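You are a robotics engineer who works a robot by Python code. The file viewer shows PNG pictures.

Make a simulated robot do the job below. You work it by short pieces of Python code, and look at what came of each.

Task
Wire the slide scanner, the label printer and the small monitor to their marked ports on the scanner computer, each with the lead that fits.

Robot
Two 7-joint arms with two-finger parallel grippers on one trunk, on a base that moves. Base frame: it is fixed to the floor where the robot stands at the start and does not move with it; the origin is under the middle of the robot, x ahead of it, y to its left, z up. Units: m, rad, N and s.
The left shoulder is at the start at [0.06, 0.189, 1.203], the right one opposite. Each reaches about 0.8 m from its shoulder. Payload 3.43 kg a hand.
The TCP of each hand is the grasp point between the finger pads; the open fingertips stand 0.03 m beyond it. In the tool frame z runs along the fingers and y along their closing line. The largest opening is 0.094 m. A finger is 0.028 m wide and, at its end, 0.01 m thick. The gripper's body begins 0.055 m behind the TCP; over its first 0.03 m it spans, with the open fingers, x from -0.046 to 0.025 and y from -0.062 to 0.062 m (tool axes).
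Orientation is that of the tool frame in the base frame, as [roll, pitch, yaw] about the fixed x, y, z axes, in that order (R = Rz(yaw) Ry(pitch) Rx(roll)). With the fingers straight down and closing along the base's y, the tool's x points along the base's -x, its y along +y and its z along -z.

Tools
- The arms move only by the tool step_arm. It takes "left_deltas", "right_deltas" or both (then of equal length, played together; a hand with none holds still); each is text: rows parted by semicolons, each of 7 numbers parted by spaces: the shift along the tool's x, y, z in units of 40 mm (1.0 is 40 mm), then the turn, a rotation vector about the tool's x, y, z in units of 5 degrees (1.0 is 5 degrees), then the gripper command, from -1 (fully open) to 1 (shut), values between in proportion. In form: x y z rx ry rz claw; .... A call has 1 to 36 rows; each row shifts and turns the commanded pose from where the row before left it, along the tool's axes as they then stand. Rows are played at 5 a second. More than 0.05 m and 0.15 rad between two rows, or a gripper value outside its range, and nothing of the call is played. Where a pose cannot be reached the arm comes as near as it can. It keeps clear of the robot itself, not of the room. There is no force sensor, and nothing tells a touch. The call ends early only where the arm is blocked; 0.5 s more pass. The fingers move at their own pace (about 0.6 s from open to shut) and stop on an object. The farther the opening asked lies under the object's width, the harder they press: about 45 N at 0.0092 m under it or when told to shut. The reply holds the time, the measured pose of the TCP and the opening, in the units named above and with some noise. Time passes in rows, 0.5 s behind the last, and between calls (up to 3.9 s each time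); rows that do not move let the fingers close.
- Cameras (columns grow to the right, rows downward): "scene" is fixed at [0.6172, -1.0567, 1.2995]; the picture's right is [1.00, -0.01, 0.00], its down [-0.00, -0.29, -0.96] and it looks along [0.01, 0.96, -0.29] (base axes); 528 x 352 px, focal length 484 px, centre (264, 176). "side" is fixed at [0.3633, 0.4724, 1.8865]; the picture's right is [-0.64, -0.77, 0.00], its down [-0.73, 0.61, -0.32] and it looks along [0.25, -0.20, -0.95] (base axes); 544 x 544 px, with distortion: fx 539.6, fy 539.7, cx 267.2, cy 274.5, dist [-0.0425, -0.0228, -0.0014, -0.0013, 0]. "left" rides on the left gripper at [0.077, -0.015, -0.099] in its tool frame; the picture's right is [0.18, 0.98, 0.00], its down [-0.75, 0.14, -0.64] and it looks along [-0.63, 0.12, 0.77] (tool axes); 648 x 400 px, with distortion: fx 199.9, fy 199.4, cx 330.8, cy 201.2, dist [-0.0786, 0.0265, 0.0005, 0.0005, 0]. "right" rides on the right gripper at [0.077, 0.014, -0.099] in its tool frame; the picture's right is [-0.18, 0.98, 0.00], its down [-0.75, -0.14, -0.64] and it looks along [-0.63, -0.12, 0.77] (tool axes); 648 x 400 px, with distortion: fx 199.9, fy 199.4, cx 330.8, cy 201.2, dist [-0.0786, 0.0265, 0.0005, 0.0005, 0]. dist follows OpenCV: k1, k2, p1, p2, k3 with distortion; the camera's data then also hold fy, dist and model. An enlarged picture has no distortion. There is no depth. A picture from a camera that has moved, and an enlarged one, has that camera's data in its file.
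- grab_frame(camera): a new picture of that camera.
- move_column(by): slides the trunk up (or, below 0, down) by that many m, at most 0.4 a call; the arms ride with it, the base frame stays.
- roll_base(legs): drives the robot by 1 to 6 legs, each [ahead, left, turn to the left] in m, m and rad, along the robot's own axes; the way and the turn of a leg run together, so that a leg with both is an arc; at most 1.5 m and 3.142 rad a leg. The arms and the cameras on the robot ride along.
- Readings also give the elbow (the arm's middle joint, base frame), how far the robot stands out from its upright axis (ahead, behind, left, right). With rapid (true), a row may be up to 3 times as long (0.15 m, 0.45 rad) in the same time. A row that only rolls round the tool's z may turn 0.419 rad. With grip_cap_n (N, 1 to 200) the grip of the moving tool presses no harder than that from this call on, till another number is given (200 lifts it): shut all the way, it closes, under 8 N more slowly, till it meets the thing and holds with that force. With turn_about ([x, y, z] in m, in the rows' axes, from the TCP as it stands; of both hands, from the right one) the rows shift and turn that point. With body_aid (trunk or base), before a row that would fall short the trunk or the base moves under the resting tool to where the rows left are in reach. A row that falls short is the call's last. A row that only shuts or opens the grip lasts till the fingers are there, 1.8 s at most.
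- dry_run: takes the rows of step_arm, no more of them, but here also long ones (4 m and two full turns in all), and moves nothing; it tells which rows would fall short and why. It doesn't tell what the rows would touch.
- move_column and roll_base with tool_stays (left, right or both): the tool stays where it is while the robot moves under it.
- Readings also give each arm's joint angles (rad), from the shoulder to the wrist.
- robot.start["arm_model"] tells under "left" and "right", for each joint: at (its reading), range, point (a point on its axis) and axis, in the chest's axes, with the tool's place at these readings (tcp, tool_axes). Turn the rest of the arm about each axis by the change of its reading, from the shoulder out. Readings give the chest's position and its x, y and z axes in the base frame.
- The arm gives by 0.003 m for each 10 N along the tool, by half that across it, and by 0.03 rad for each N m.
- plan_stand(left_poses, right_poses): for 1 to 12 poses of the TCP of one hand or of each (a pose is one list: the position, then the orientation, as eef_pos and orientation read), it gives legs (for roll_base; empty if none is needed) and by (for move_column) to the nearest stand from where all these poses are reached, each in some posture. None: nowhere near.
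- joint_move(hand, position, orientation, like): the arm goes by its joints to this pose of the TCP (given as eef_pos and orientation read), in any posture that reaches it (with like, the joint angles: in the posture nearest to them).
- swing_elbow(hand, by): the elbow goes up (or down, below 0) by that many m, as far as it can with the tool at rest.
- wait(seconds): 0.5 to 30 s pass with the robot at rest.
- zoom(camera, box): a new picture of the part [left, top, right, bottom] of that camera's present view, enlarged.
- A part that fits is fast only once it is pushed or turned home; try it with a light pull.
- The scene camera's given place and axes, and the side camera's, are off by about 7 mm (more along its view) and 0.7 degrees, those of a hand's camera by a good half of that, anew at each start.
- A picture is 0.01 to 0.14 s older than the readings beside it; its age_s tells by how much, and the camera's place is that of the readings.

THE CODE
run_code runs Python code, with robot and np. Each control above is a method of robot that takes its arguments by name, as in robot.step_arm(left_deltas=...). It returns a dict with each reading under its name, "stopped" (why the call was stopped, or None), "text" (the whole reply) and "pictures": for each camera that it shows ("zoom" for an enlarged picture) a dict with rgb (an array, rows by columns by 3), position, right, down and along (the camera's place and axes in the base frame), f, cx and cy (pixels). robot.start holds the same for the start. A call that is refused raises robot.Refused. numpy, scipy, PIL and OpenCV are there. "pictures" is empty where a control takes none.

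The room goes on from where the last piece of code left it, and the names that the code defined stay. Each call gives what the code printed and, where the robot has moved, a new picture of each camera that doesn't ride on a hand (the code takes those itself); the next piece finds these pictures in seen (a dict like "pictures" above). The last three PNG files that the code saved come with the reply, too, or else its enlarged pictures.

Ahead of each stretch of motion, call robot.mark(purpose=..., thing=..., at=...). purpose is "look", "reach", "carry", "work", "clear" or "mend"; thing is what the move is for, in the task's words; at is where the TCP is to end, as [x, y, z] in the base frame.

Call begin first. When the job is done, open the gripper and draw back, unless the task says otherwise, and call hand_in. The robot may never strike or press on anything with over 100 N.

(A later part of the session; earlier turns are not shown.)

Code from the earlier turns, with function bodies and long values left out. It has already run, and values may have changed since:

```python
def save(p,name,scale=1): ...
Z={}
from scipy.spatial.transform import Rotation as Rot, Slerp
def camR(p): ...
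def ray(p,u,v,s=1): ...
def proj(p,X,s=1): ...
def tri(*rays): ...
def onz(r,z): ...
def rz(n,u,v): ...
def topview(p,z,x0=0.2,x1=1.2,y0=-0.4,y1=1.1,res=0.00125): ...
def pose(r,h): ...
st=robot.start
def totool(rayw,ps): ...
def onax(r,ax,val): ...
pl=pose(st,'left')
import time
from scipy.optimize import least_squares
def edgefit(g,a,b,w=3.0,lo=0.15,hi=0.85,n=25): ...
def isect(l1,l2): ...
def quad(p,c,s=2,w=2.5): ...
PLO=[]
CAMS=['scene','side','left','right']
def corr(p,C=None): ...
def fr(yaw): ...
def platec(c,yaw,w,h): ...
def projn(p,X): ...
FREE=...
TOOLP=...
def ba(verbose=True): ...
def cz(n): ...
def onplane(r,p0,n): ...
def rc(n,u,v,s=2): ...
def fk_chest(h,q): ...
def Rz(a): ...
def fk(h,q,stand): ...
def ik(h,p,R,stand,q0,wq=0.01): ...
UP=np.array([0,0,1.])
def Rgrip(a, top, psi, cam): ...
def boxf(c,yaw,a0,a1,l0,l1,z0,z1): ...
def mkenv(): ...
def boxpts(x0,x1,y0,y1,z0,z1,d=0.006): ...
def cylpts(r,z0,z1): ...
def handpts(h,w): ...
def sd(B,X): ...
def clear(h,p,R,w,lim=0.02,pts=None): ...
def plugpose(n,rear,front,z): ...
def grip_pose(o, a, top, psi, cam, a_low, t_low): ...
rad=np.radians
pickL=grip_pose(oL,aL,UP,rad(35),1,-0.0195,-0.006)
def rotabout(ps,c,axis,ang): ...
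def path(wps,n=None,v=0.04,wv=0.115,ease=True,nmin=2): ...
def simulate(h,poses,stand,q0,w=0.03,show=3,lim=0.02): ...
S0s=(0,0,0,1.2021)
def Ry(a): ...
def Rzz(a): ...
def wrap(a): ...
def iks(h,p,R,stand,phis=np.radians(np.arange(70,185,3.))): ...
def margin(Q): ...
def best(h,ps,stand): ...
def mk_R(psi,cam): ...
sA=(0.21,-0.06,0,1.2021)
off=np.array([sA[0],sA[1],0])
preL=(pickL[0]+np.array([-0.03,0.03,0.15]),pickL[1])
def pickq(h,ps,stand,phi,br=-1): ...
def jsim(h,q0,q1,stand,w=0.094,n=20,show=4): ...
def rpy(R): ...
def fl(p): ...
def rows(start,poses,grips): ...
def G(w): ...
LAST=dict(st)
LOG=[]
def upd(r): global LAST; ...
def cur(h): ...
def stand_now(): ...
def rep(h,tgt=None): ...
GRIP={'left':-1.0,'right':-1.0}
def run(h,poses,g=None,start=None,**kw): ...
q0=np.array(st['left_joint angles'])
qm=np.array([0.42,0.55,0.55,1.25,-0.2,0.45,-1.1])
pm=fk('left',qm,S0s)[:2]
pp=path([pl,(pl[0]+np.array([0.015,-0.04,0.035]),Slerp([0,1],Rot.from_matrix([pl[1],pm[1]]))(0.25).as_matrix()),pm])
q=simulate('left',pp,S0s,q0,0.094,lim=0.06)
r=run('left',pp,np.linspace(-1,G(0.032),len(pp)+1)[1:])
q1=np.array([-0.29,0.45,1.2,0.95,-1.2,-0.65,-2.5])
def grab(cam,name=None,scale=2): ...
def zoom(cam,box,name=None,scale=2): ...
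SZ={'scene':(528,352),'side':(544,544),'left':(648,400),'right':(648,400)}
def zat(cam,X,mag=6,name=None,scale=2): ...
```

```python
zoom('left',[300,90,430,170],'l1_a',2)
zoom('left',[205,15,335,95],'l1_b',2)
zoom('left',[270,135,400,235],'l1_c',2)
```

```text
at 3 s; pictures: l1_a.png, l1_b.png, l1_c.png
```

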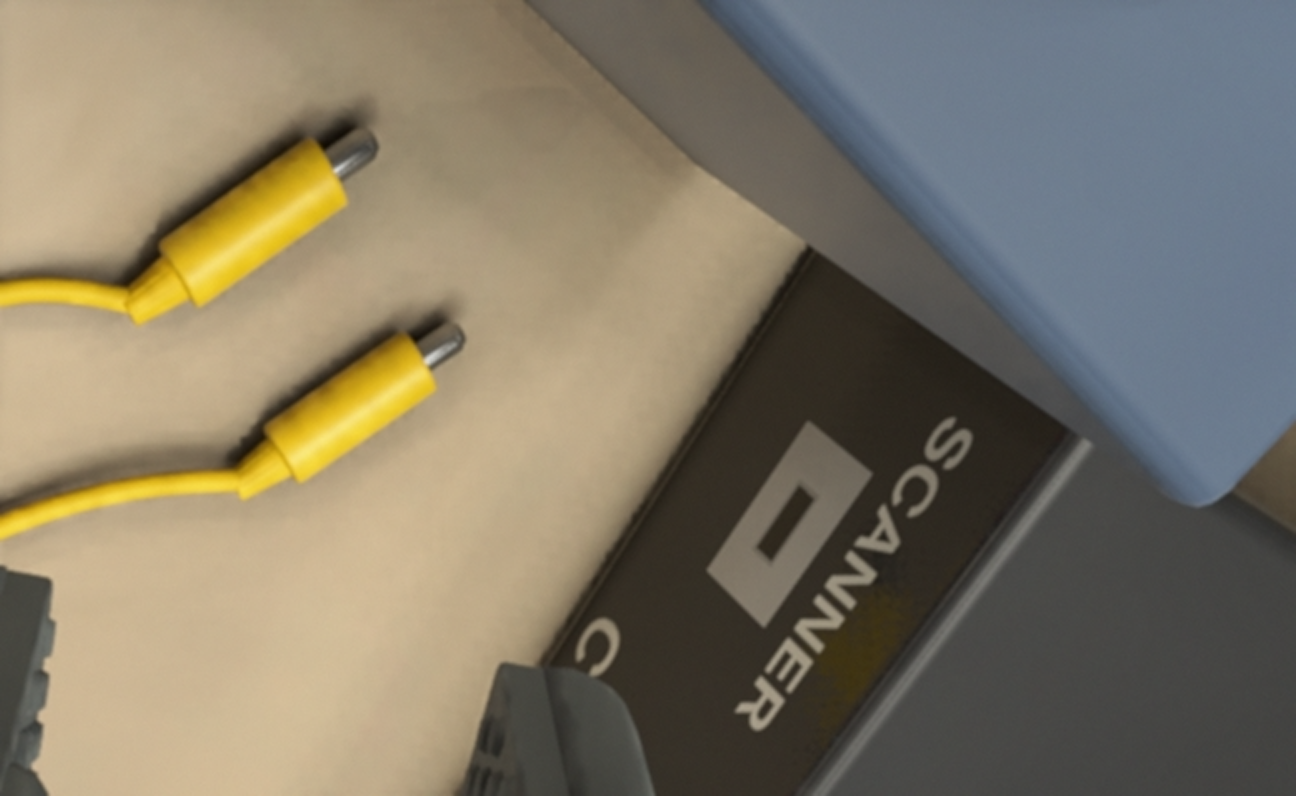

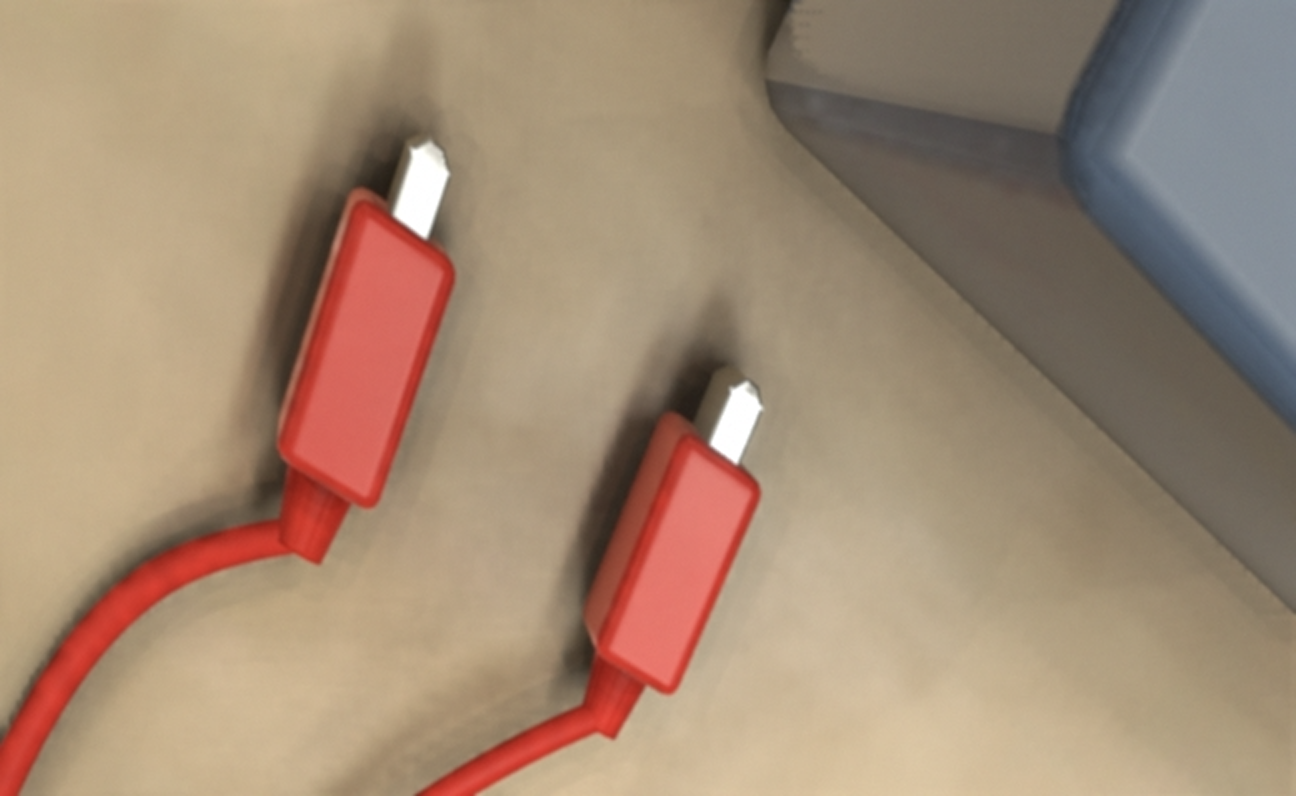

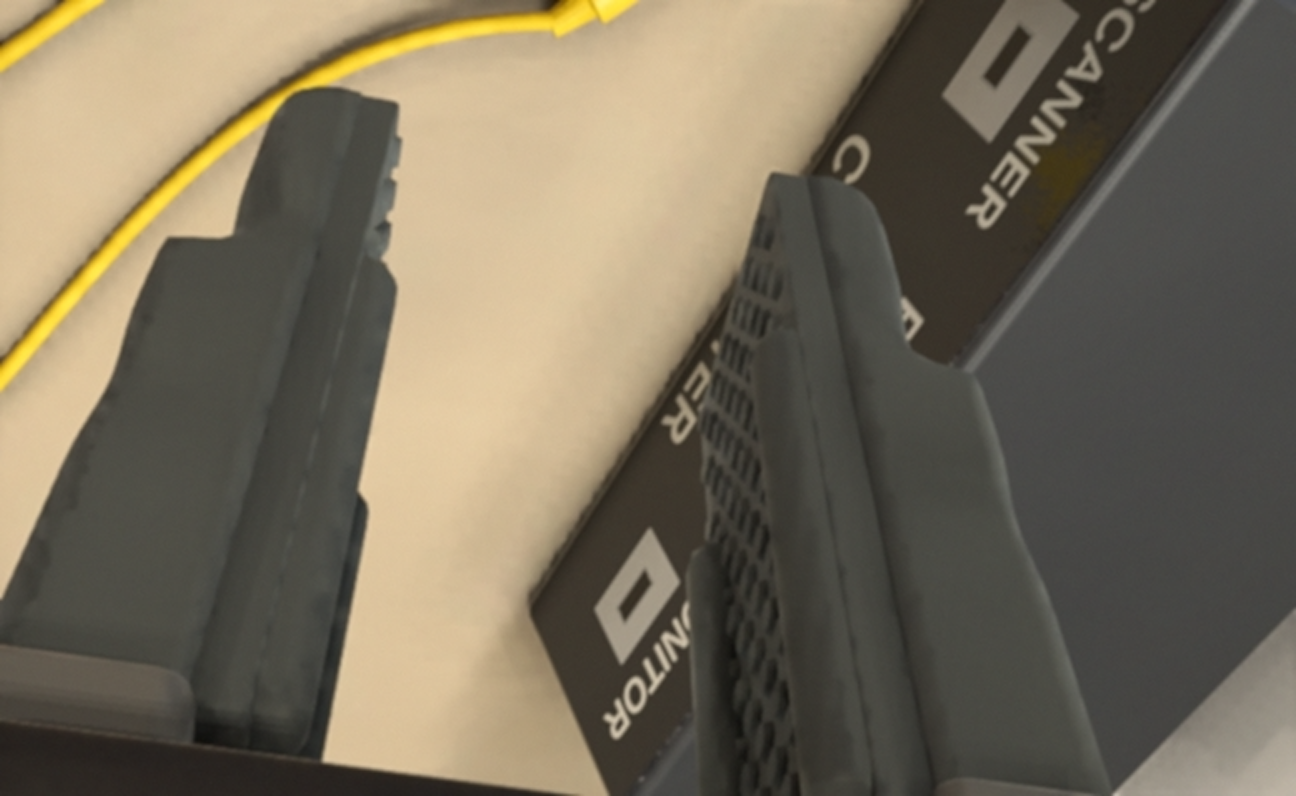

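```python
def addplate(k,n,c):
    q=quad(Z[n],c); print(k,n,np.round(q*2-np.array(c),1).ravel()); PLO.append((k,n,q))
addplate('c_scn','l1_a',[(873,473),(763,629),(706,571),(808,420)])
addplate('c_mon','l1_c',[(680,581),(623,664),(594,610),(651,527)])
for k,o in {'y2tip':('l1_a',374,141),'y1tip':('l1_a',463,335),'y2boot':('l1_a',133,306),'y1boot':('l1_a',239,481),'r2tip':('l1_b',430,142),'r1tip':('l1_b',746,384),'r2front':('l1_b',409,236),'r1front':('l1_b',722,467),'r2rear':('l1_b',331,474),'r1rear':('l1_b',637,667)}.items():
    FREE[k]=list(FREE[k])+[o]
CAL,DEV,PW,PH,F,s=ba()
B1=plugpose('sd_blue',(416,431),(468,293),0.8155); B2=plugpose('sd_blue',(637,506),(690,368),0.8155); print(B1,B2)
tgt=(preL[0]-off,preL[1])
r=upd(robot.joint_move(hand='left',position=fl(tgt[0]),orientation=rpy(tgt[1]),like=fl(q1))); rep('left',tgt)
```

```text
c_scn l1_a [ 0.4  0.7  1.2 -0.3  0.  -0.5  0.  -0.1]
c_mon l1_c [ 0.6  1.3 -1.6  2.3 -0.  -1.1 -0.8 -0.9]
cost 36.611384181889804 288 w,h,sp 0.03197092533132891 0.022134723290387584 0.08473773207925028
scene [-8.0833 -4.8252 -5.0273] [ 0.319  -0.1273 -0.0688]
side [-5.2776  0.5347  2.6456] [ 0.3476  0.0122 -0.4509]
left [3.3922 2.6549 3.4748] [-0.692  -0.1967  0.3845]
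right [-1.8758 -2.5955 -1.2102] [0.0247 0.0795 0.3313]
c_prn [0.7325 0.4215 0.8394] 22.722813707917496
c_scn [0.6997 0.4996 0.8394] 22.722813707917496
c_mon [0.7652 0.3433 0.8394] 22.722813707917496
prn [0.4667 0.5419 0.8394] 14.595814966688467
mon [0.8387 0.0578 0.8394] 39.70768516917781
scn [0.6566 0.6826 0.8394] 17.212506108171535
b1tip [ 0.7911 -0.1769  0.8143]
b2tip [ 0.7556 -0.1958  0.8143]
b1rear [ 0.7737 -0.1446  0.8163]
b2rear [ 0.7388 -0.1634  0.8162]
p_FR_top [0.4855 0.4833 0.9371]
p_FL_top [0.454  0.6035 0.9372]
p_BR_top [0.6535 0.5271 0.9372]
p_BL_top [0.6218 0.647  0.9373]
m_FL_top [0.8034 0.1021 0.8715]
y1boot [0.6368 0.4275 0.8055]
y2boot [0.5985 0.4335 0.8055]
r1tip [0.5011 0.458  0.8164]
r2tip [0.4626 0.4462 0.8176]
r1rear [0.5125 0.4231 0.8196]
r2rear [0.4744 0.411  0.8198]
r1front [0.5041 0.4489 0.8198]
r2front [0.4659 0.4371 0.8199]
y1tip [0.6444 0.4749 0.8061]
y2tip [0.606  0.4809 0.8062]
(array([ 0.7874, -0.1698,  0.8155]), np.float64(-1.063521343721409), np.float64(0.029426938240346492)) (array([ 0.7519, -0.1886,  0.8155]), np.float64(-1.0783313276457436), np.float64(0.02937145406440874))
left p=[ 0.4972 -0.0662  0.9808] w=0.0318 q=[-0.29  0.32  1.25  1.05 -1.2  -0.66 -2.54] err mm [-1.  -0.   0.1] deg [ 0.2  -0.02  0.06] | stand [-0.0005  0.0005 -0.      1.201 ] t 5.9 stopped None
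at 6 s; pictures: scene, side
```

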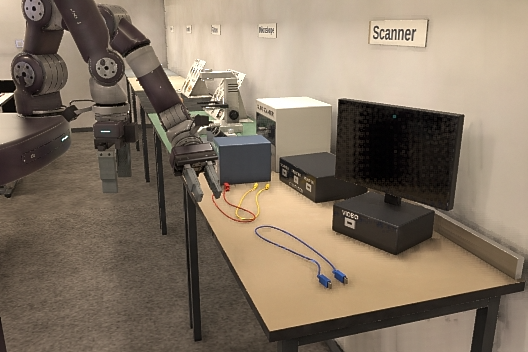

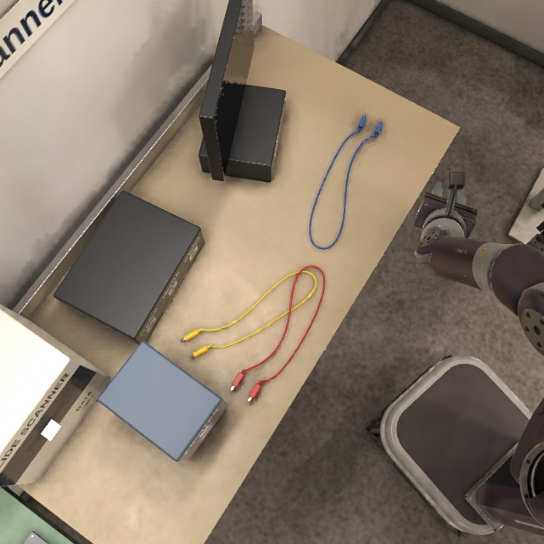

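```python
r=upd(robot.roll_base(legs=[[0.21,-0.06,0]])); rep('left',preL); rep('right')
grab('left','L2',0)
zat('left',np.r_[B2[0][:2],0.81]+[0.01,0.015,0],5,'l2_a')
zat('scene',cur('left')[0]+[0,0,0.03],4,'sc_L2')
zat('side',cur('left')[0]+[0,0,0.0],5,'sd_L2')
```

```text
left p=[ 0.7074 -0.127   0.9806] w=0.0318 q=[-0.29  0.32  1.25  1.05 -1.2  -0.66 -2.55] err mm [-0.8 -0.8 -0.1] deg [ 0.2  -0.02  0.06] | stand [ 0.2112 -0.0574 -0.002   1.1998] t 8.2 stopped None
right p=[ 0.5364 -0.183   1.0344] w=0.0939 q=[-0.24  0.22  0.29  2.25 -0.    0.38  0.24] | stand [ 0.2112 -0.0574 -0.002   1.1998] t 8.2 stopped None
at 8 s; pictures: scene, side, l2_a.png, sc_L2.png, sd_L2.png
```

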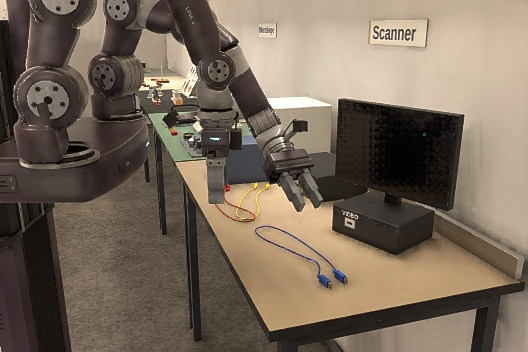

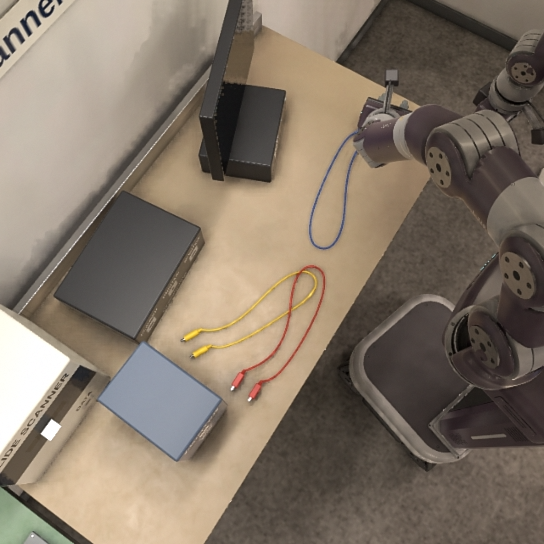

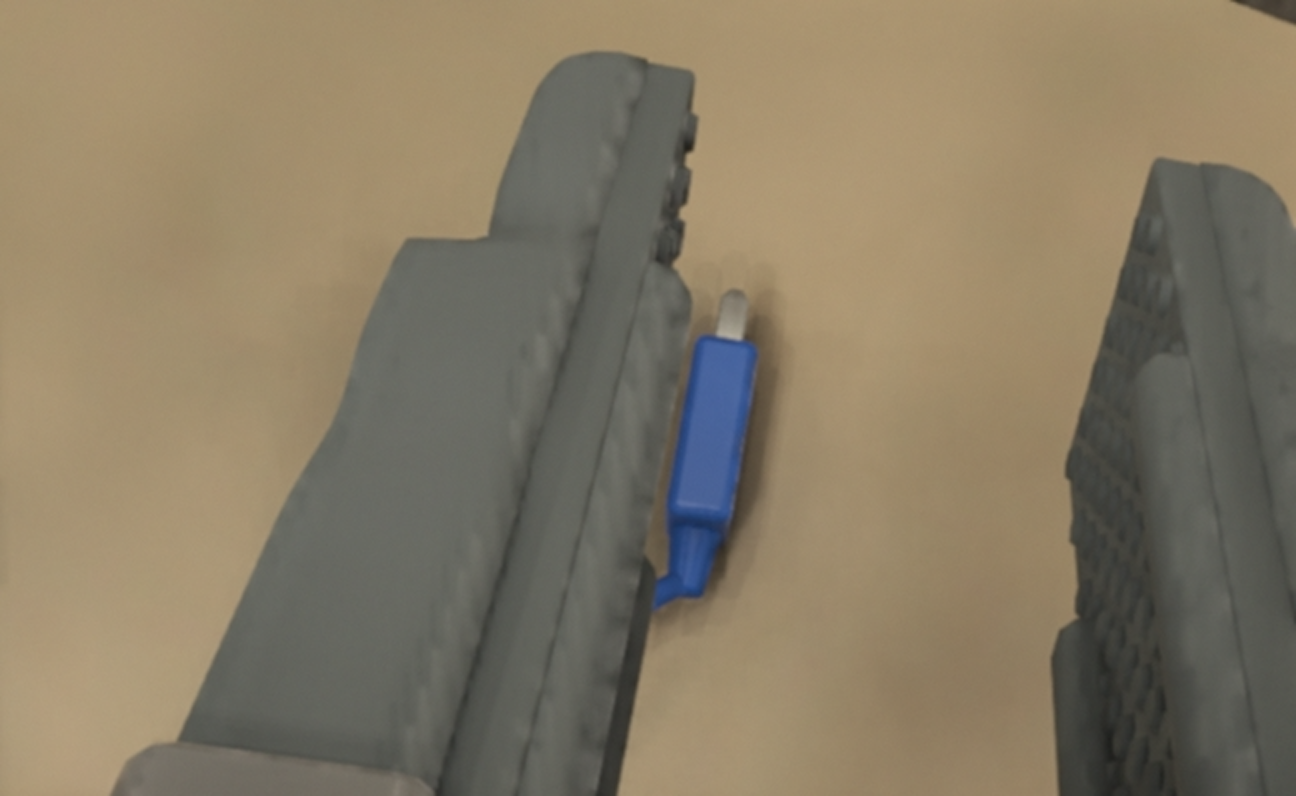

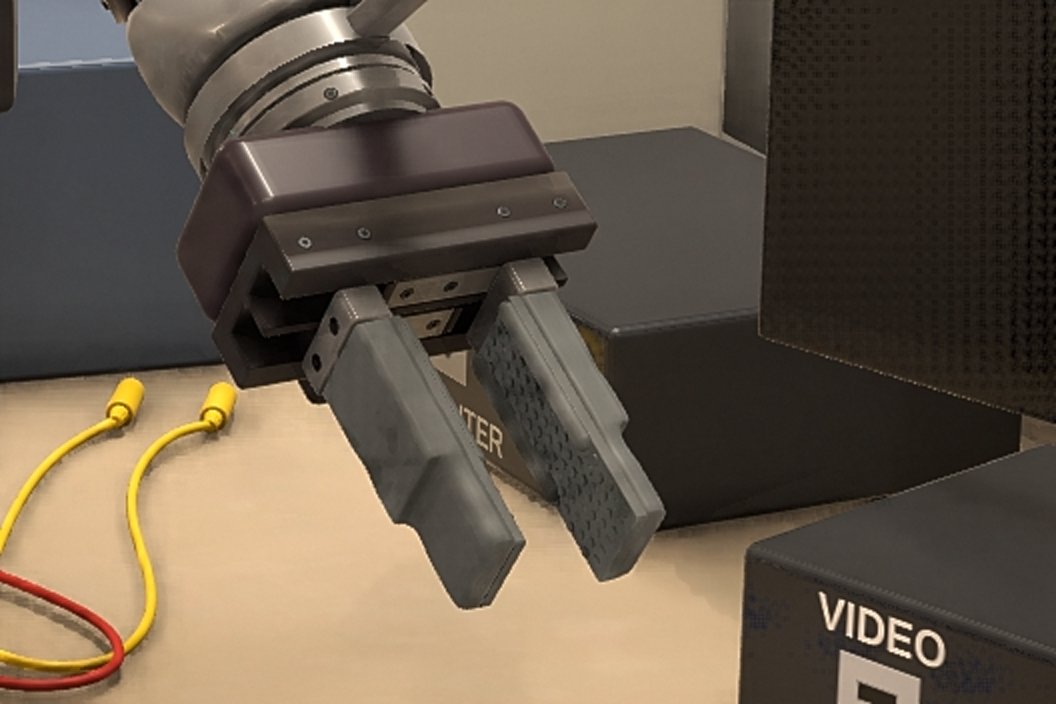

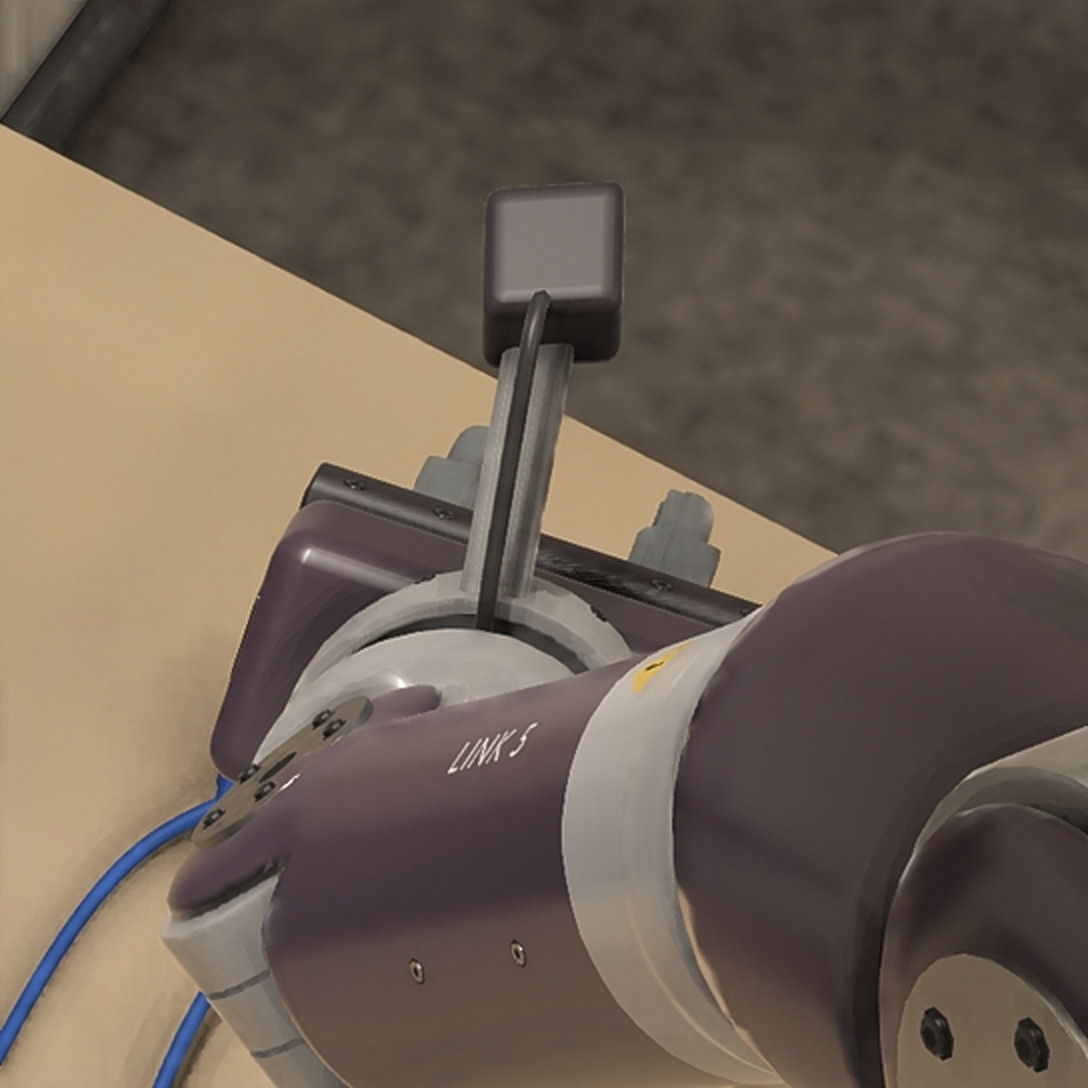

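```python
for n in ('sc_L2','sd_L2'): Z[n]['ltool']=cur('left')
zoom('left',[150,200,490,290],'l2_scr',2)
zoom('right',[180,200,520,290],'r2_scr',2)
zoom('right',[240,120,440,243],'r2_fin',2)
```

```text
at 8 s; pictures: l2_scr.png, r2_scr.png, r2_fin.png
```

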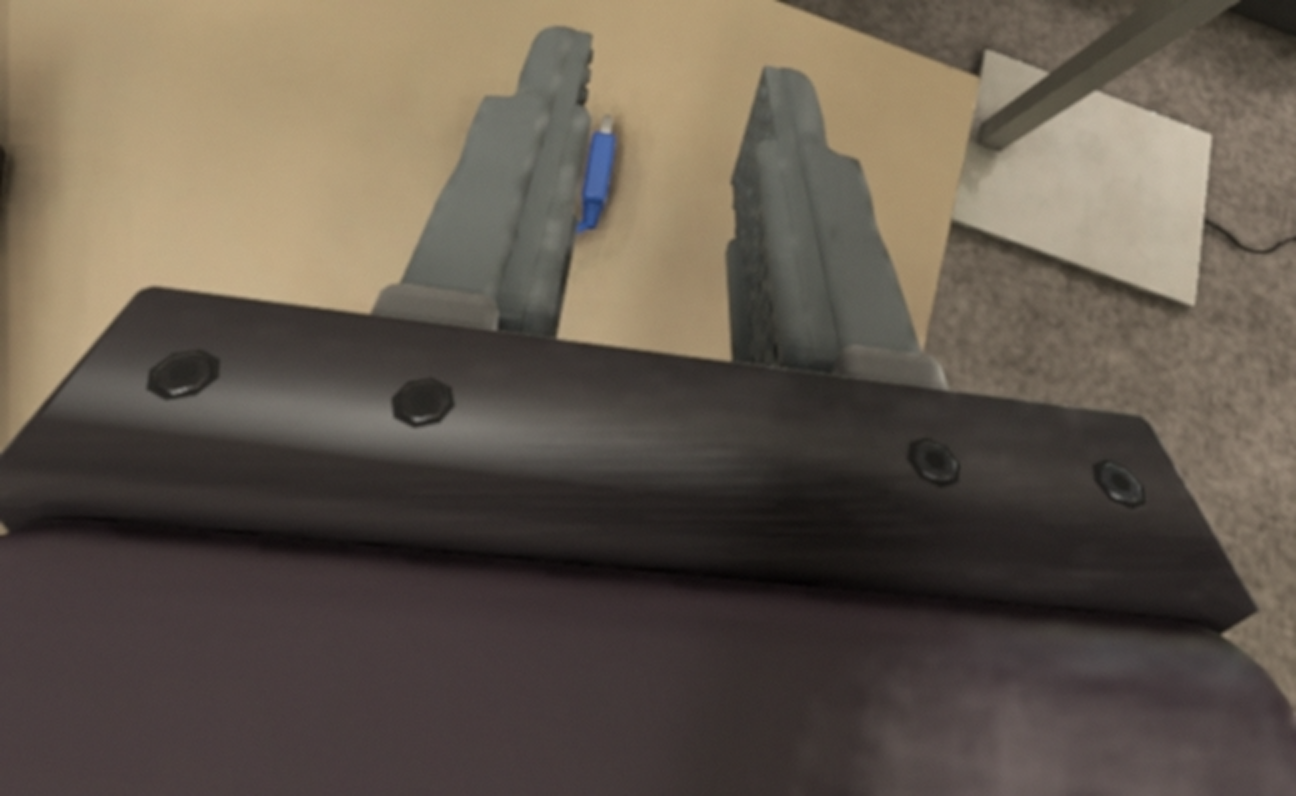

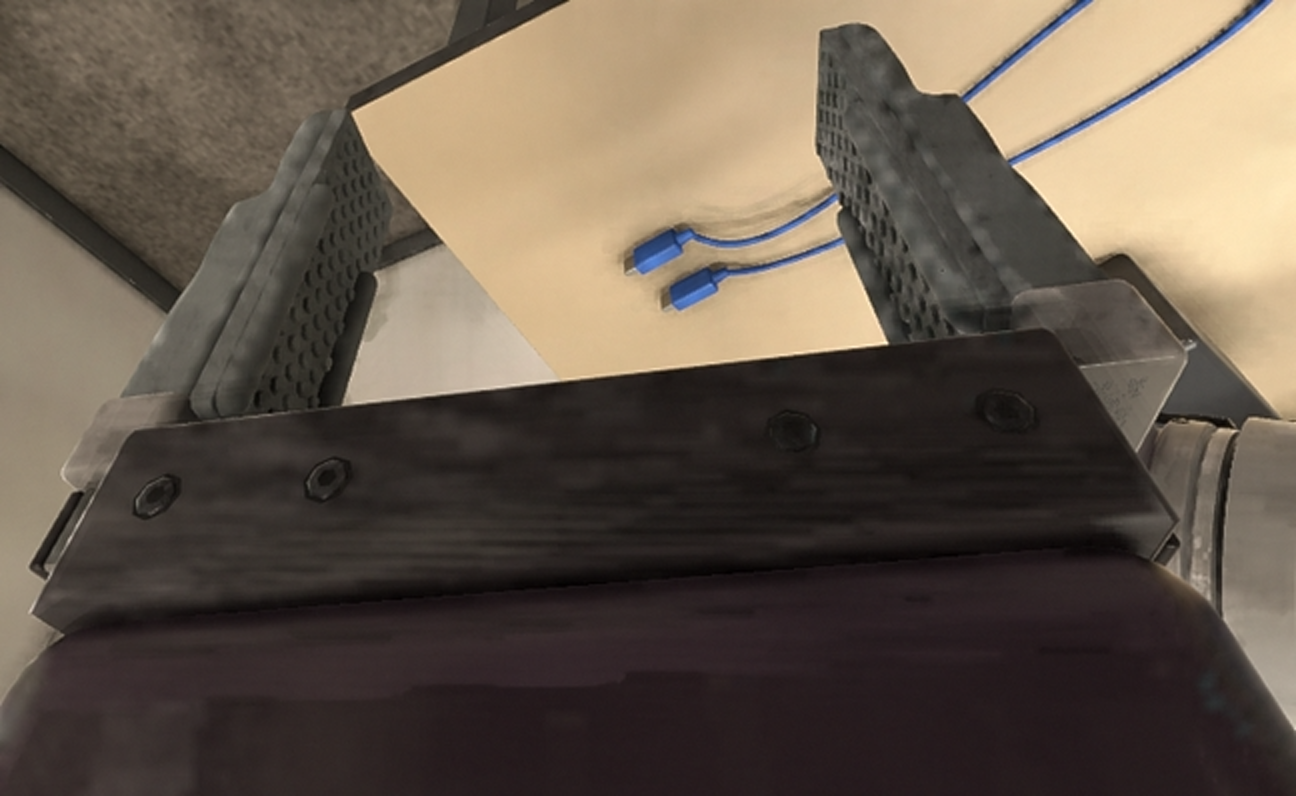

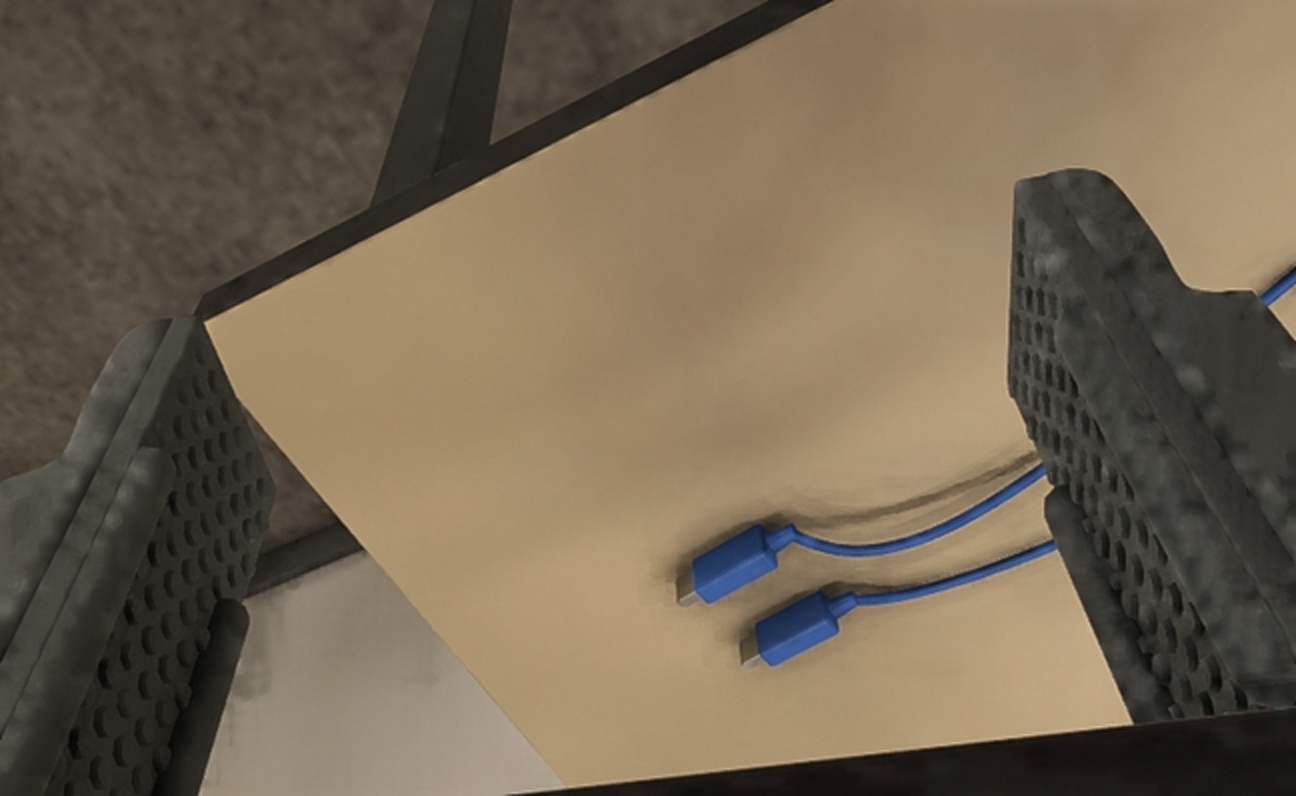

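```python
pL2=cur('left'); pR2=cur('right')
# tool-fixed features: (picture, tool pose, kind, sign, opening, pixel at 2x, sigma px)
TF=[]
for n,ps,pts in [('l2_scr',pL2,[(183,373),(423,402),(935,461),(1120,484)]),('r2_scr',pR2,[(156,496),(328,479),(792,430),(1006,411)]),('sc_L2',pL2,[(561,202),(504,211),(364,233),(305,243)]),('sd_L2',pL2,[(354,484),(444,514),(662,585),None])]:
    for (k,sg),uv in zip([('sb',-1),('sa',-1),('sa',1),('sb',1)],pts):
        if uv: TF.append((n,ps,k,sg,0,uv,1.0))
TF+=[('l2_scr',pL2,'pc',-1,0,(143,286),2),('l2_scr',pL2,'pc',1,0,(1144,416),2),('r2_scr',pR2,'pc',-1,0,(130,432),2),('r2_scr',pR2,'pc',1,0,(1052,327),2),('sc_L2',pL2,'pc',1,0,(295,268),1.5),('sc_L2',pL2,'pc',-1,0,(598,224),1.5),('sd_L2',pL2,'pc',-1,0,(322,463),1.5),
 ('l2_a',pL2,'ft',-1,0.0318,(694,71),2),('l2_a',pL2,'ft',1,0.0318,(1157,157),2),('l2_a',pL2,'fb',1,0.0318,(1066,466),3),
 ('r2_fin',pR2,'ft',-1,0.0939,(199,316),2),('r2_fin',pR2,'ft',1,0.0939,(1015,181),2),('r2_fin',pR2,'fb',-1,0.0939,(276,490),3),('r2_fin',pR2,'fb',1,0.0939,(1007,388),3),
 ('sc_L2',pL2,'ft',1,0.0318,(526,541),1.5),('sc_L2',pL2,'fb',1,0.0318,(490,607),1.5),('sc_L2',pL2,'ft',-1,0.0318,(646,517),2),('sc_L2',pL2,'fb',-1,0.0318,(600,582),1.5)]
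TOOLP=[t for t in TOOLP if t[0] not in('R0','L0')]
FREE['b2tip']=list(FREE['b2tip'])+[('l2_a',735,294),('r2_fin',679,601)]
FREE['b1tip']=list(FREE['b1tip'])+[('r2_fin',743,663)]
FREE['b2rear']=list(FREE['b2rear'])+[('l2_a',698,512)]
def key(ps): return tuple(np.round(ps[0],5))
class Par:
    def __init__(s): s.x=[];s.ix={}
    def add(s,k,v): v=np.atleast_1d(v); s.ix[k]=slice(len(s.x),len(s.x)+len(v)); s.x+=list(v)
NUI={}; TP=dict(sa=0.024,sb=0.038,sx=0.024,sz=-0.063,pc=0.046,px=0.0235,pz=-0.055,fx=0.0125,fo=0.0005)
def nuis(p,N):
    if 'tool' not in p or key(p['tool']) not in N: return p
    d=N[key(p['tool'])]; Q=Rot.from_rotvec(d[3:]).as_matrix(); q=dict(p); t=p['tool'][0]
    q['position']=t+d[:3]+Q@(p['position']-t); q['right'],q['down'],q['along']=camR(p)@Q.T; return q
def ba(verbose=True):
    global TP,NUI
    PR=Par()
    for c in CAMS: PR.add(c,CAL[c])
    PR.add('g',[DEV['c_prn'][0][2],PW,PH,0.085])
    for k in('c_prn','prn','mon','scn'): PR.add(k,np.r_[DEV[k][0][:2],DEV[k][1]])
    for k in FREE: PR.add('F'+k,F[k] if k in F else tri(*[rc(*a) for a in FREE[k]])[0])
    for k in TP: PR.add('T'+k,TP[k])
    used=[n for _,n,_ in PLO]+[o[0] for k in FREE for o in FREE[k]]
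    keys={key(Z[n]['tool']) for n in used if 'tool' in Z[n]}|{key(t[1]) for t in TF}|{key(t[1]) for t in TOOLP}
    for k in keys: PR.add(k,NUI.get(k,np.zeros(6)))
    ix=PR.ix
    def unpack(x):
        C={c:x[ix[c]] for c in CAMS}; zp,w,h,sp=x[ix['g']]; D={}
        for k in('c_prn','prn','mon','scn'): v=x[ix[k]]; D[k]=(np.r_[v[:2],zp],v[2])
        c,y=D['c_prn']; l=fr(y)[1]; D['c_scn']=(c+l*sp,y);D['c_mon']=(c-l*sp,y)
        return C,D,w,h,{k:x[ix['F'+k]] for k in FREE},{k:x[ix['T'+k]][0] for k in TP},{k:x[ix[k]] for k in keys}
    def res(x,lab=None):
        C,D,w,h,Fp,T,N=unpack(x); r=[]
        def put(l,v):
            v=list(np.ravel(v)); r.extend(v)
            if lab is not None: lab.extend([l]*len(v))
        for c in CAMS:
            s=(0.006,0.008) if c in('scene','side') else (0.0035,0.006)
            put(c,np.r_[C[c][:3]/s[0],C[c][3:]/s[1]])
        for k in keys: put('nui',np.r_[N[k][:3]/0.0008,N[k][3:]/0.002])
        Q={}
        def cz_(n):
            if n not in Q: Q[n]=nuis(corr(Z[n],C),N)
            return Q[n]
        def tw(ps,t):
            d=N[key(ps)]; v=ps[1]@np.array(t); return ps[0]+d[:3]+v+np.cross(d[3:],v)
        for k,n,q in PLO: put((k,n),(projn(cz_(n),platec(*D[k],w,h))-q)/0.7)
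        for k in FREE:
            for n,u,v in FREE[k]: put((k,n),(projn(cz_(n),Fp[k])[0]-np.array([u,v])/2)/2.0)
        for n,ps,t,uv,s in TOOLP:
            X=tw(ps,t); put((n,t),(projn(cz_(n),X)[0]-np.array(uv)/2)/(s*Z[n]['f']/np.linalg.norm(X-Z[n]['position'])))
        for n,ps,k,sg,op,uv,s in TF:
            t={'sa':(T['sx'],sg*T['sa'],T['sz']),'sb':(T['sx'],sg*T['sb'],T['sz']),'pc':(T['px'],sg*T['pc'],T['pz']),'ft':(T['fx'],sg*(op/2+T['fo']),0.0297),'fb':(-T['fx'],sg*(op/2+T['fo']),0.0297)}[k]
            put((n,k,sg),(projn(cz_(n),tw(ps,t))[0]-np.array(uv)/2)/s)
        put('pz',(T['pz']+0.055)/0.001)
        for grp in GRPS:
            zz=np.array([Fp[k][2] for k in grp]); put('lev',(zz-zz.mean())/0.0006)
        for a_,b_ in (('p_FR_top','p_BR_top'),('p_FL_top','p_BL_top')):
            d=Fp[b_]-Fp[a_]; put('yaw',(np.arctan2(d[1],d[0])-D['prn'][1])/0.005)
        d=onz(ray(cz_('sd_mon'),730,828,2),0.872)-onz(ray(cz_('sd_mon'),868,146,2),0.872); put('yaw',(np.arctan2(d[1],d[0])-np.pi/2-D['mon'][1])/0.007)
        d=onz(ray(cz_('sd_data'),0,950,2),0.92)-onz(ray(cz_('sd_data'),655,66,2),0.92); put('yaw',(np.arctan2(d[1],d[0])-np.pi/2-D['scn'][1])/0.005)
        return np.array(r)
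    s=least_squares(res,np.array(PR.x),loss='soft_l1',x_scale=0.01,max_nfev=25)
    C,D,w,h,Fp,TP,NUI=unpack(s.x); lab=[]; r=res(s.x,lab)
    if verbose:
        print('cost %.1f n %d plate %.4f %.4f'%(s.cost,len(r),w,h)); print({k:round(float(v),4) for k,v in TP.items()})
        for c in C: print(c,np.round(C[c][:3]*1000,1),np.round(np.degrees(C[c][3:]),2))
        for k in D: print(k,D[k][0],round(np.degrees(D[k][1]),2))
        if verbose>1:
            for k in Fp: print(k,Fp[k])
        for k in NUI: print('nui',np.array(k),np.round(NUI[k][:3]*1000,1),np.round(np.degrees(NUI[k][3:]),2))
        print('bad',[(l,round(float(v),1)) for l,v in zip(lab,r) if abs(v)>2.5])
    return C,D,w,h,Fp,s
GRPS=[['p_FR_top','p_FL_top','p_BR_top','p_BL_top'],['r1rear','r2rear','r1front','r2front'],['b1rear','b2rear'],['b1tip','b2tip'],['y1boot','y2boot','y1tip','y2tip']]
t0=time.time(); CAL,DEV,PW,PH,F,s=ba(2); print(time.time()-t0)
B1=plugpose('sd_blue',(416,431),(468,293),F['b1rear'][2]-0.0007); B2=plugpose('sd_blue',(637,506),(690,368),F['b2rear'][2]-0.0007); print(B1,B2)
print(plugpose('l2_a',(698,517),(727,337),F['b2rear'][2]-0.0007))
```

```text
cost 38.5 n 387 plate 0.0322 0.0222
{'sa': 0.0217, 'sb': 0.0396, 'sx': 0.0243, 'sz': -0.0645, 'pc': 0.0472, 'px': 0.0239, 'pz': -0.0559, 'fx': 0.0138, 'fo': 0.0011}
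scene [ -3.1  -5.5 -12.2] [ 0.3  -0.01  0.03]
side [-3.6 -3.  -2.9] [ 0.48  0.24 -0.26]
left [4.3 1.  2.3] [-0.38 -0.55  0.43]
right [-1.6 -0.6 -5.2] [0.01 0.16 0.22]
c_prn [0.7349 0.4241 0.8399] 22.94
prn [0.4673 0.5441 0.8399] 14.76
mon [0.8427 0.0586 0.8399] 39.92
scn [0.6577 0.6865 0.8399] 17.41
c_scn [0.7017 0.5026 0.8399] 22.94
c_mon [0.768  0.3457 0.8399] 22.94
b1tip [ 0.7957 -0.1763  0.8138]
b2tip [ 0.7602 -0.1955  0.8138]
b1rear [ 0.7782 -0.1441  0.8159]
b2rear [ 0.7432 -0.1628  0.8158]
p_FR_top [0.4863 0.4849 0.9382]
p_FL_top [0.4541 0.6057 0.9383]
p_BR_top [0.6551 0.5295 0.9383]
p_BL_top [0.6228 0.6501 0.9384]
m_FL_top [0.8072 0.1036 0.872 ]
y1boot [0.6385 0.43   0.8059]
y2boot [0.6    0.4359 0.806 ]
r1tip [0.5021 0.4599 0.817 ]
r2tip [0.4637 0.4478 0.8174]
r1rear [0.5137 0.4249 0.8199]
r2rear [0.4755 0.4127 0.82  ]
r1front [0.5052 0.4507 0.8202]
r2front [0.4669 0.4387 0.8202]
y1tip [0.646  0.4775 0.8066]
y2tip [0.6074 0.4835 0.8067]
nui [0.3986 0.5039 0.9534] [ 0.2 -0.4  1.7] [-0.03 -0.13 -0.06]
nui [ 0.5364 -0.183   1.0344] [ 0.1 -0.1  0.1] [-0.   -0.02 -0.  ]
nui [ 0.7074 -0.127   0.9806] [-0.1  0.8 -0.5] [-0.05  0.04  0.  ]
nui [0.5325 0.419  1.0245] [ 0.2  0.  -0.4] [0.05 0.05 0.06]
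nui [ 0.327  -0.1217  1.0339] [-0.4 -0.1 -0.2] [-0.15  0.03  0.06]
bad [(('sd_grL', (0.014, 0.0615, -0.052)), -2.9)]
29.653226852416992
(array([ 0.7922, -0.1693,  0.8152]), np.float64(-1.059278604994621), np.float64(0.0294889772008359)) (array([ 0.7566, -0.1883,  0.8151]), np.float64(-1.074007342246643), np.float64(0.02943393760957329))
(array([ 0.7572, -0.1893,  0.8151]), np.float64(-1.0798709106800852), np.float64(0.029804430753532955))
at 8 s; pictures: none, as the robot has not moved
```

```python
ENV=mkenv()
oL=np.array([0.7569,-0.1888,0.808]); aL,lL,_=fr(rad(-61.7))
pickL=grip_pose(oL,aL,UP,rad(35),1,-0.0195,-0.006)
hov=(pickL[0]+np.array([0,0,0.028]),pickL[1])
pp=path([cur('left'),(hov[0]+np.array([-0.004,0.004,0.03]),hov[1]),hov],v=0.032)
print(len(pp),robot.dry_run(left_deltas=rows(cur('left'),pp,[GRIP['left']]*len(pp)))['text'])
robot.mark(purpose='reach',thing='blue lead, plug for the slide scanner',at=fl(pickL[0]))
r=run('left',pp)
zat('left',oL-aL*0.015,4,'l3_a')
zat('scene',oL+[0,0.01,0.025],6,'sc_L3')
```

```text
6 every row is in reach
left p=[ 0.739  -0.1569  0.8583] w=0.0318 q=[-0.34  0.92  1.1   0.64 -1.13 -0.66 -2.6 ] err mm [-0.8  0.2 -0.4] deg [ 0.07 -0.02  0.01] | stand [ 0.2111 -0.0573 -0.002   1.2007] t 9.7 stopped None
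at 10 s; pictures: scene, side, l3_a.png, sc_L3.png
```

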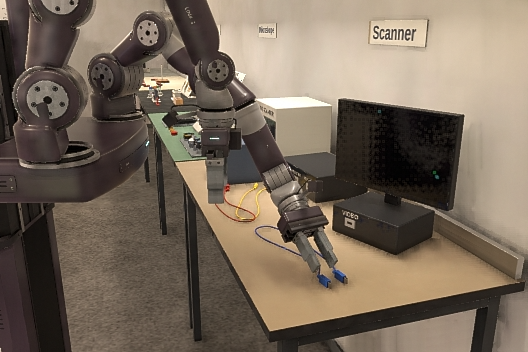

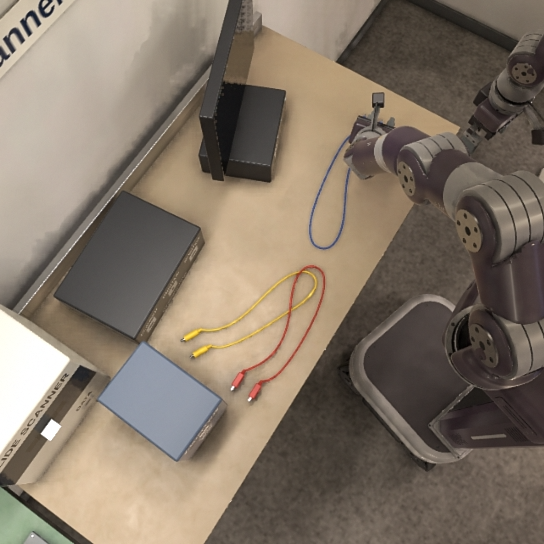

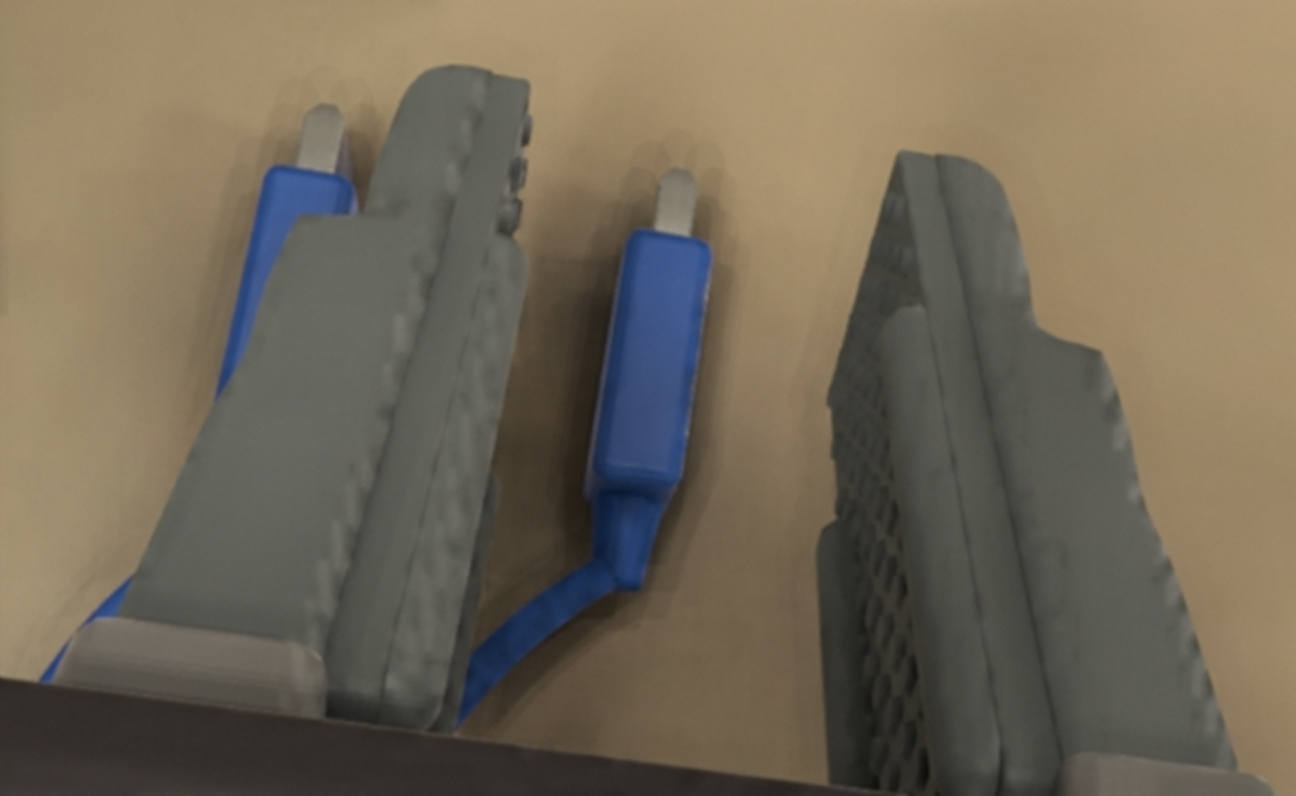

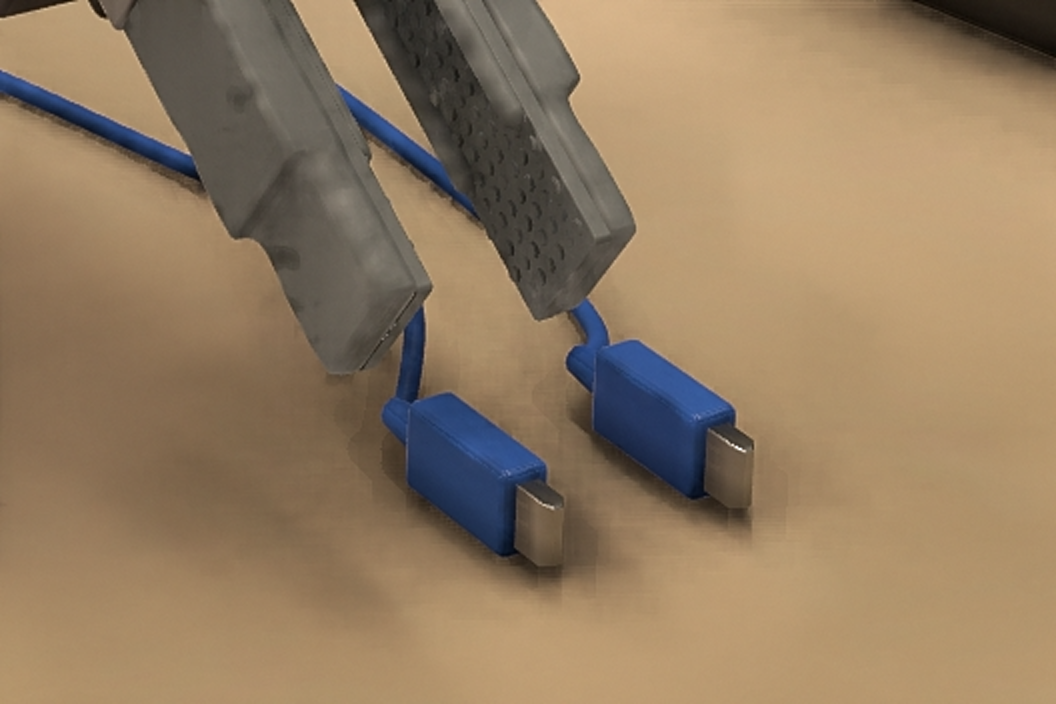

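```python
p,R=cur('left')
for nm,a_,b_ in [('ft -y',('l3_a',530,80),('sc_L3',598,238)),('ft +y',('l3_a',900,150),('sc_L3',433,285)),('fb +y',('l3_a',828,400),('sc_L3',378,368))]:
    X,e=tri(rc(*a_),rc(*b_)); print(nm,X,e,R.T@(X-p))
for nm,a_,b_ in [('b2 tip',('l3_a',680,173),('sc_L3',553,503)),('b2 front',('l3_a',668,238),('sc_L3',523,468)),('b2 rear',('l3_a',637,474),('sc_L3',432,400)),('b1 tip',('l3_a',325,108),('sc_L3',743,446))]:
    X,e=tri(rc(*a_),rc(*b_)); print(nm,X,e,np.array([aL,lL,UP])@(X-oL))
b=plugpose('l3_a',(636,481),(669,234),0.8152); print(b,np.degrees(b[1]))
```

```text
ft -y [ 0.7696 -0.1774  0.8543] [0.0011, 0.0011] [ 0.0155 -0.0172  0.029 ]
ft +y [ 0.7399 -0.1934  0.8538] [0.0013, 0.0013] [0.015  0.0165 0.0293]
fb +y [ 0.7326 -0.1791  0.8306] [0.0009, 0.0009] [-0.0132  0.0162  0.0295]
b2 tip [ 0.7613 -0.1975  0.8152] [0.0016, 0.0016] [ 0.0097 -0.0003  0.0072]
b2 front [ 0.7573 -0.1891  0.8172] [0.0016, 0.0016] [0.0005 0.0002 0.0092]
b2 rear [ 0.7445 -0.1649  0.8167] [0.0012, 0.0012] [-0.027   0.0004  0.0087]
b1 tip [ 0.7966 -0.1784  0.8156] [0.0017, 0.0017] [0.0097 0.0399 0.0076]
(array([ 0.7595, -0.1907,  0.8152]), np.float64(-1.0749713989637018), np.float64(0.02954361642136881)) -61.59132425789391
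at 10 s; pictures: none, as the robot has not moved
```

```python
for n in ['L0','l1_a','l2_a','l3_a','R0','r2_fin']:
    p=Z[n]; t,R=p['tool']; print(n,R.T@(p['position']-t),R.T@p['right'],R.T@p['along'],p.get('age_s'))
for n,pts in [('l2_a',[(694,71),(1157,157),(1066,466)]),('l3_a',[(530,80),(900,150),(828,400)]),('l1_c',[(399,102),(770,173),(700,420)])]:
    print(n,[onax(totool(rc(n,*uv),Z[n]['tool']),2,0.0297) for uv in pts])
```

```text
L0 [ 0.0778 -0.0142 -0.098 ] [0.1863 0.9825 0.0006] [-0.6305  0.119   0.767 ] 0.123
l1_a [ 0.0775 -0.0151 -0.1007] [ 0.185   0.9827 -0.001 ] [-0.6307  0.1196  0.7668] 0.097
l2_a [ 0.0762 -0.0147 -0.1013] [0.1843 0.9829 0.0008] [-0.6304  0.1177  0.7673] 0.102
l3_a [ 0.0778 -0.0162 -0.0998] [ 0.1843  0.9828 -0.0005] [-0.6319  0.1189  0.7659] 0.105
R0 [ 0.0757  0.0137 -0.0995] [-0.1833  0.983  -0.0009] [-0.6323 -0.1171  0.7659] 0.125
r2_fin [ 0.0775  0.0136 -0.0983] [-0.1816  0.9834  0.0013] [-0.6327 -0.1179  0.7655] 0.104
l2_a [array([ 0.0137, -0.0169,  0.0297]), array([0.0137, 0.017 , 0.0297]), array([-0.0146,  0.0169,  0.0297])]
l3_a [array([ 0.0158, -0.0181,  0.0297]), array([0.0156, 0.0154, 0.0297]), array([-0.0128,  0.0154,  0.0297])]
l1_c [array([ 0.0153, -0.017 ,  0.0297]), array([0.015 , 0.0166, 0.0297]), array([-0.0129,  0.0167,  0.0297])]
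at 10 s; pictures: none, as the robot has not moved
```

```python
for i in range(4):
    upd(robot.wait(seconds=0.5)); a=grab('left'); b=grab('right')
    print(LAST['clock'],LAST['left_eef_pos'],LAST['left_orientation'],a['position'],a['along'],'|',LAST['right_eef_pos'],b['position'])
print(Z['l3_a']['position'],Z['l3_a']['tool'][0])
```

```text
10.2 [0.7389, -0.157, 0.8586] [-3.138, -0.958, -1.077] [ 0.7353 -0.1168  0.9797] [ 0.0229 -0.2875 -0.9575] | [0.5369, -0.1831, 1.0342] [ 0.4595 -0.1692  1.1333]
10.7 [0.7388, -0.1569, 0.8587] [-3.138, -0.958, -1.077] [ 0.7341 -0.117   0.9783] [ 0.0233 -0.2883 -0.9573] | [0.5369, -0.1831, 1.0343] [ 0.4594 -0.1692  1.1333]
11.2 [0.7388, -0.1569, 0.8587] [-3.138, -0.958, -1.077] [ 0.7341 -0.117   0.9783] [ 0.0233 -0.2883 -0.9573] | [0.5368, -0.1831, 1.0343] [ 0.4594 -0.1692  1.1333]
11.7 [0.7388, -0.1569, 0.8587] [-3.138, -0.958, -1.077] [ 0.7341 -0.117   0.9783] [ 0.0232 -0.2883 -0.9573] | [0.5368, -0.1831, 1.0343] [ 0.4594 -0.1692  1.1333]
[ 0.7356 -0.1167  0.9793] [ 0.739  -0.1569  0.8583]
at 12 s; pictures: scene, side
```

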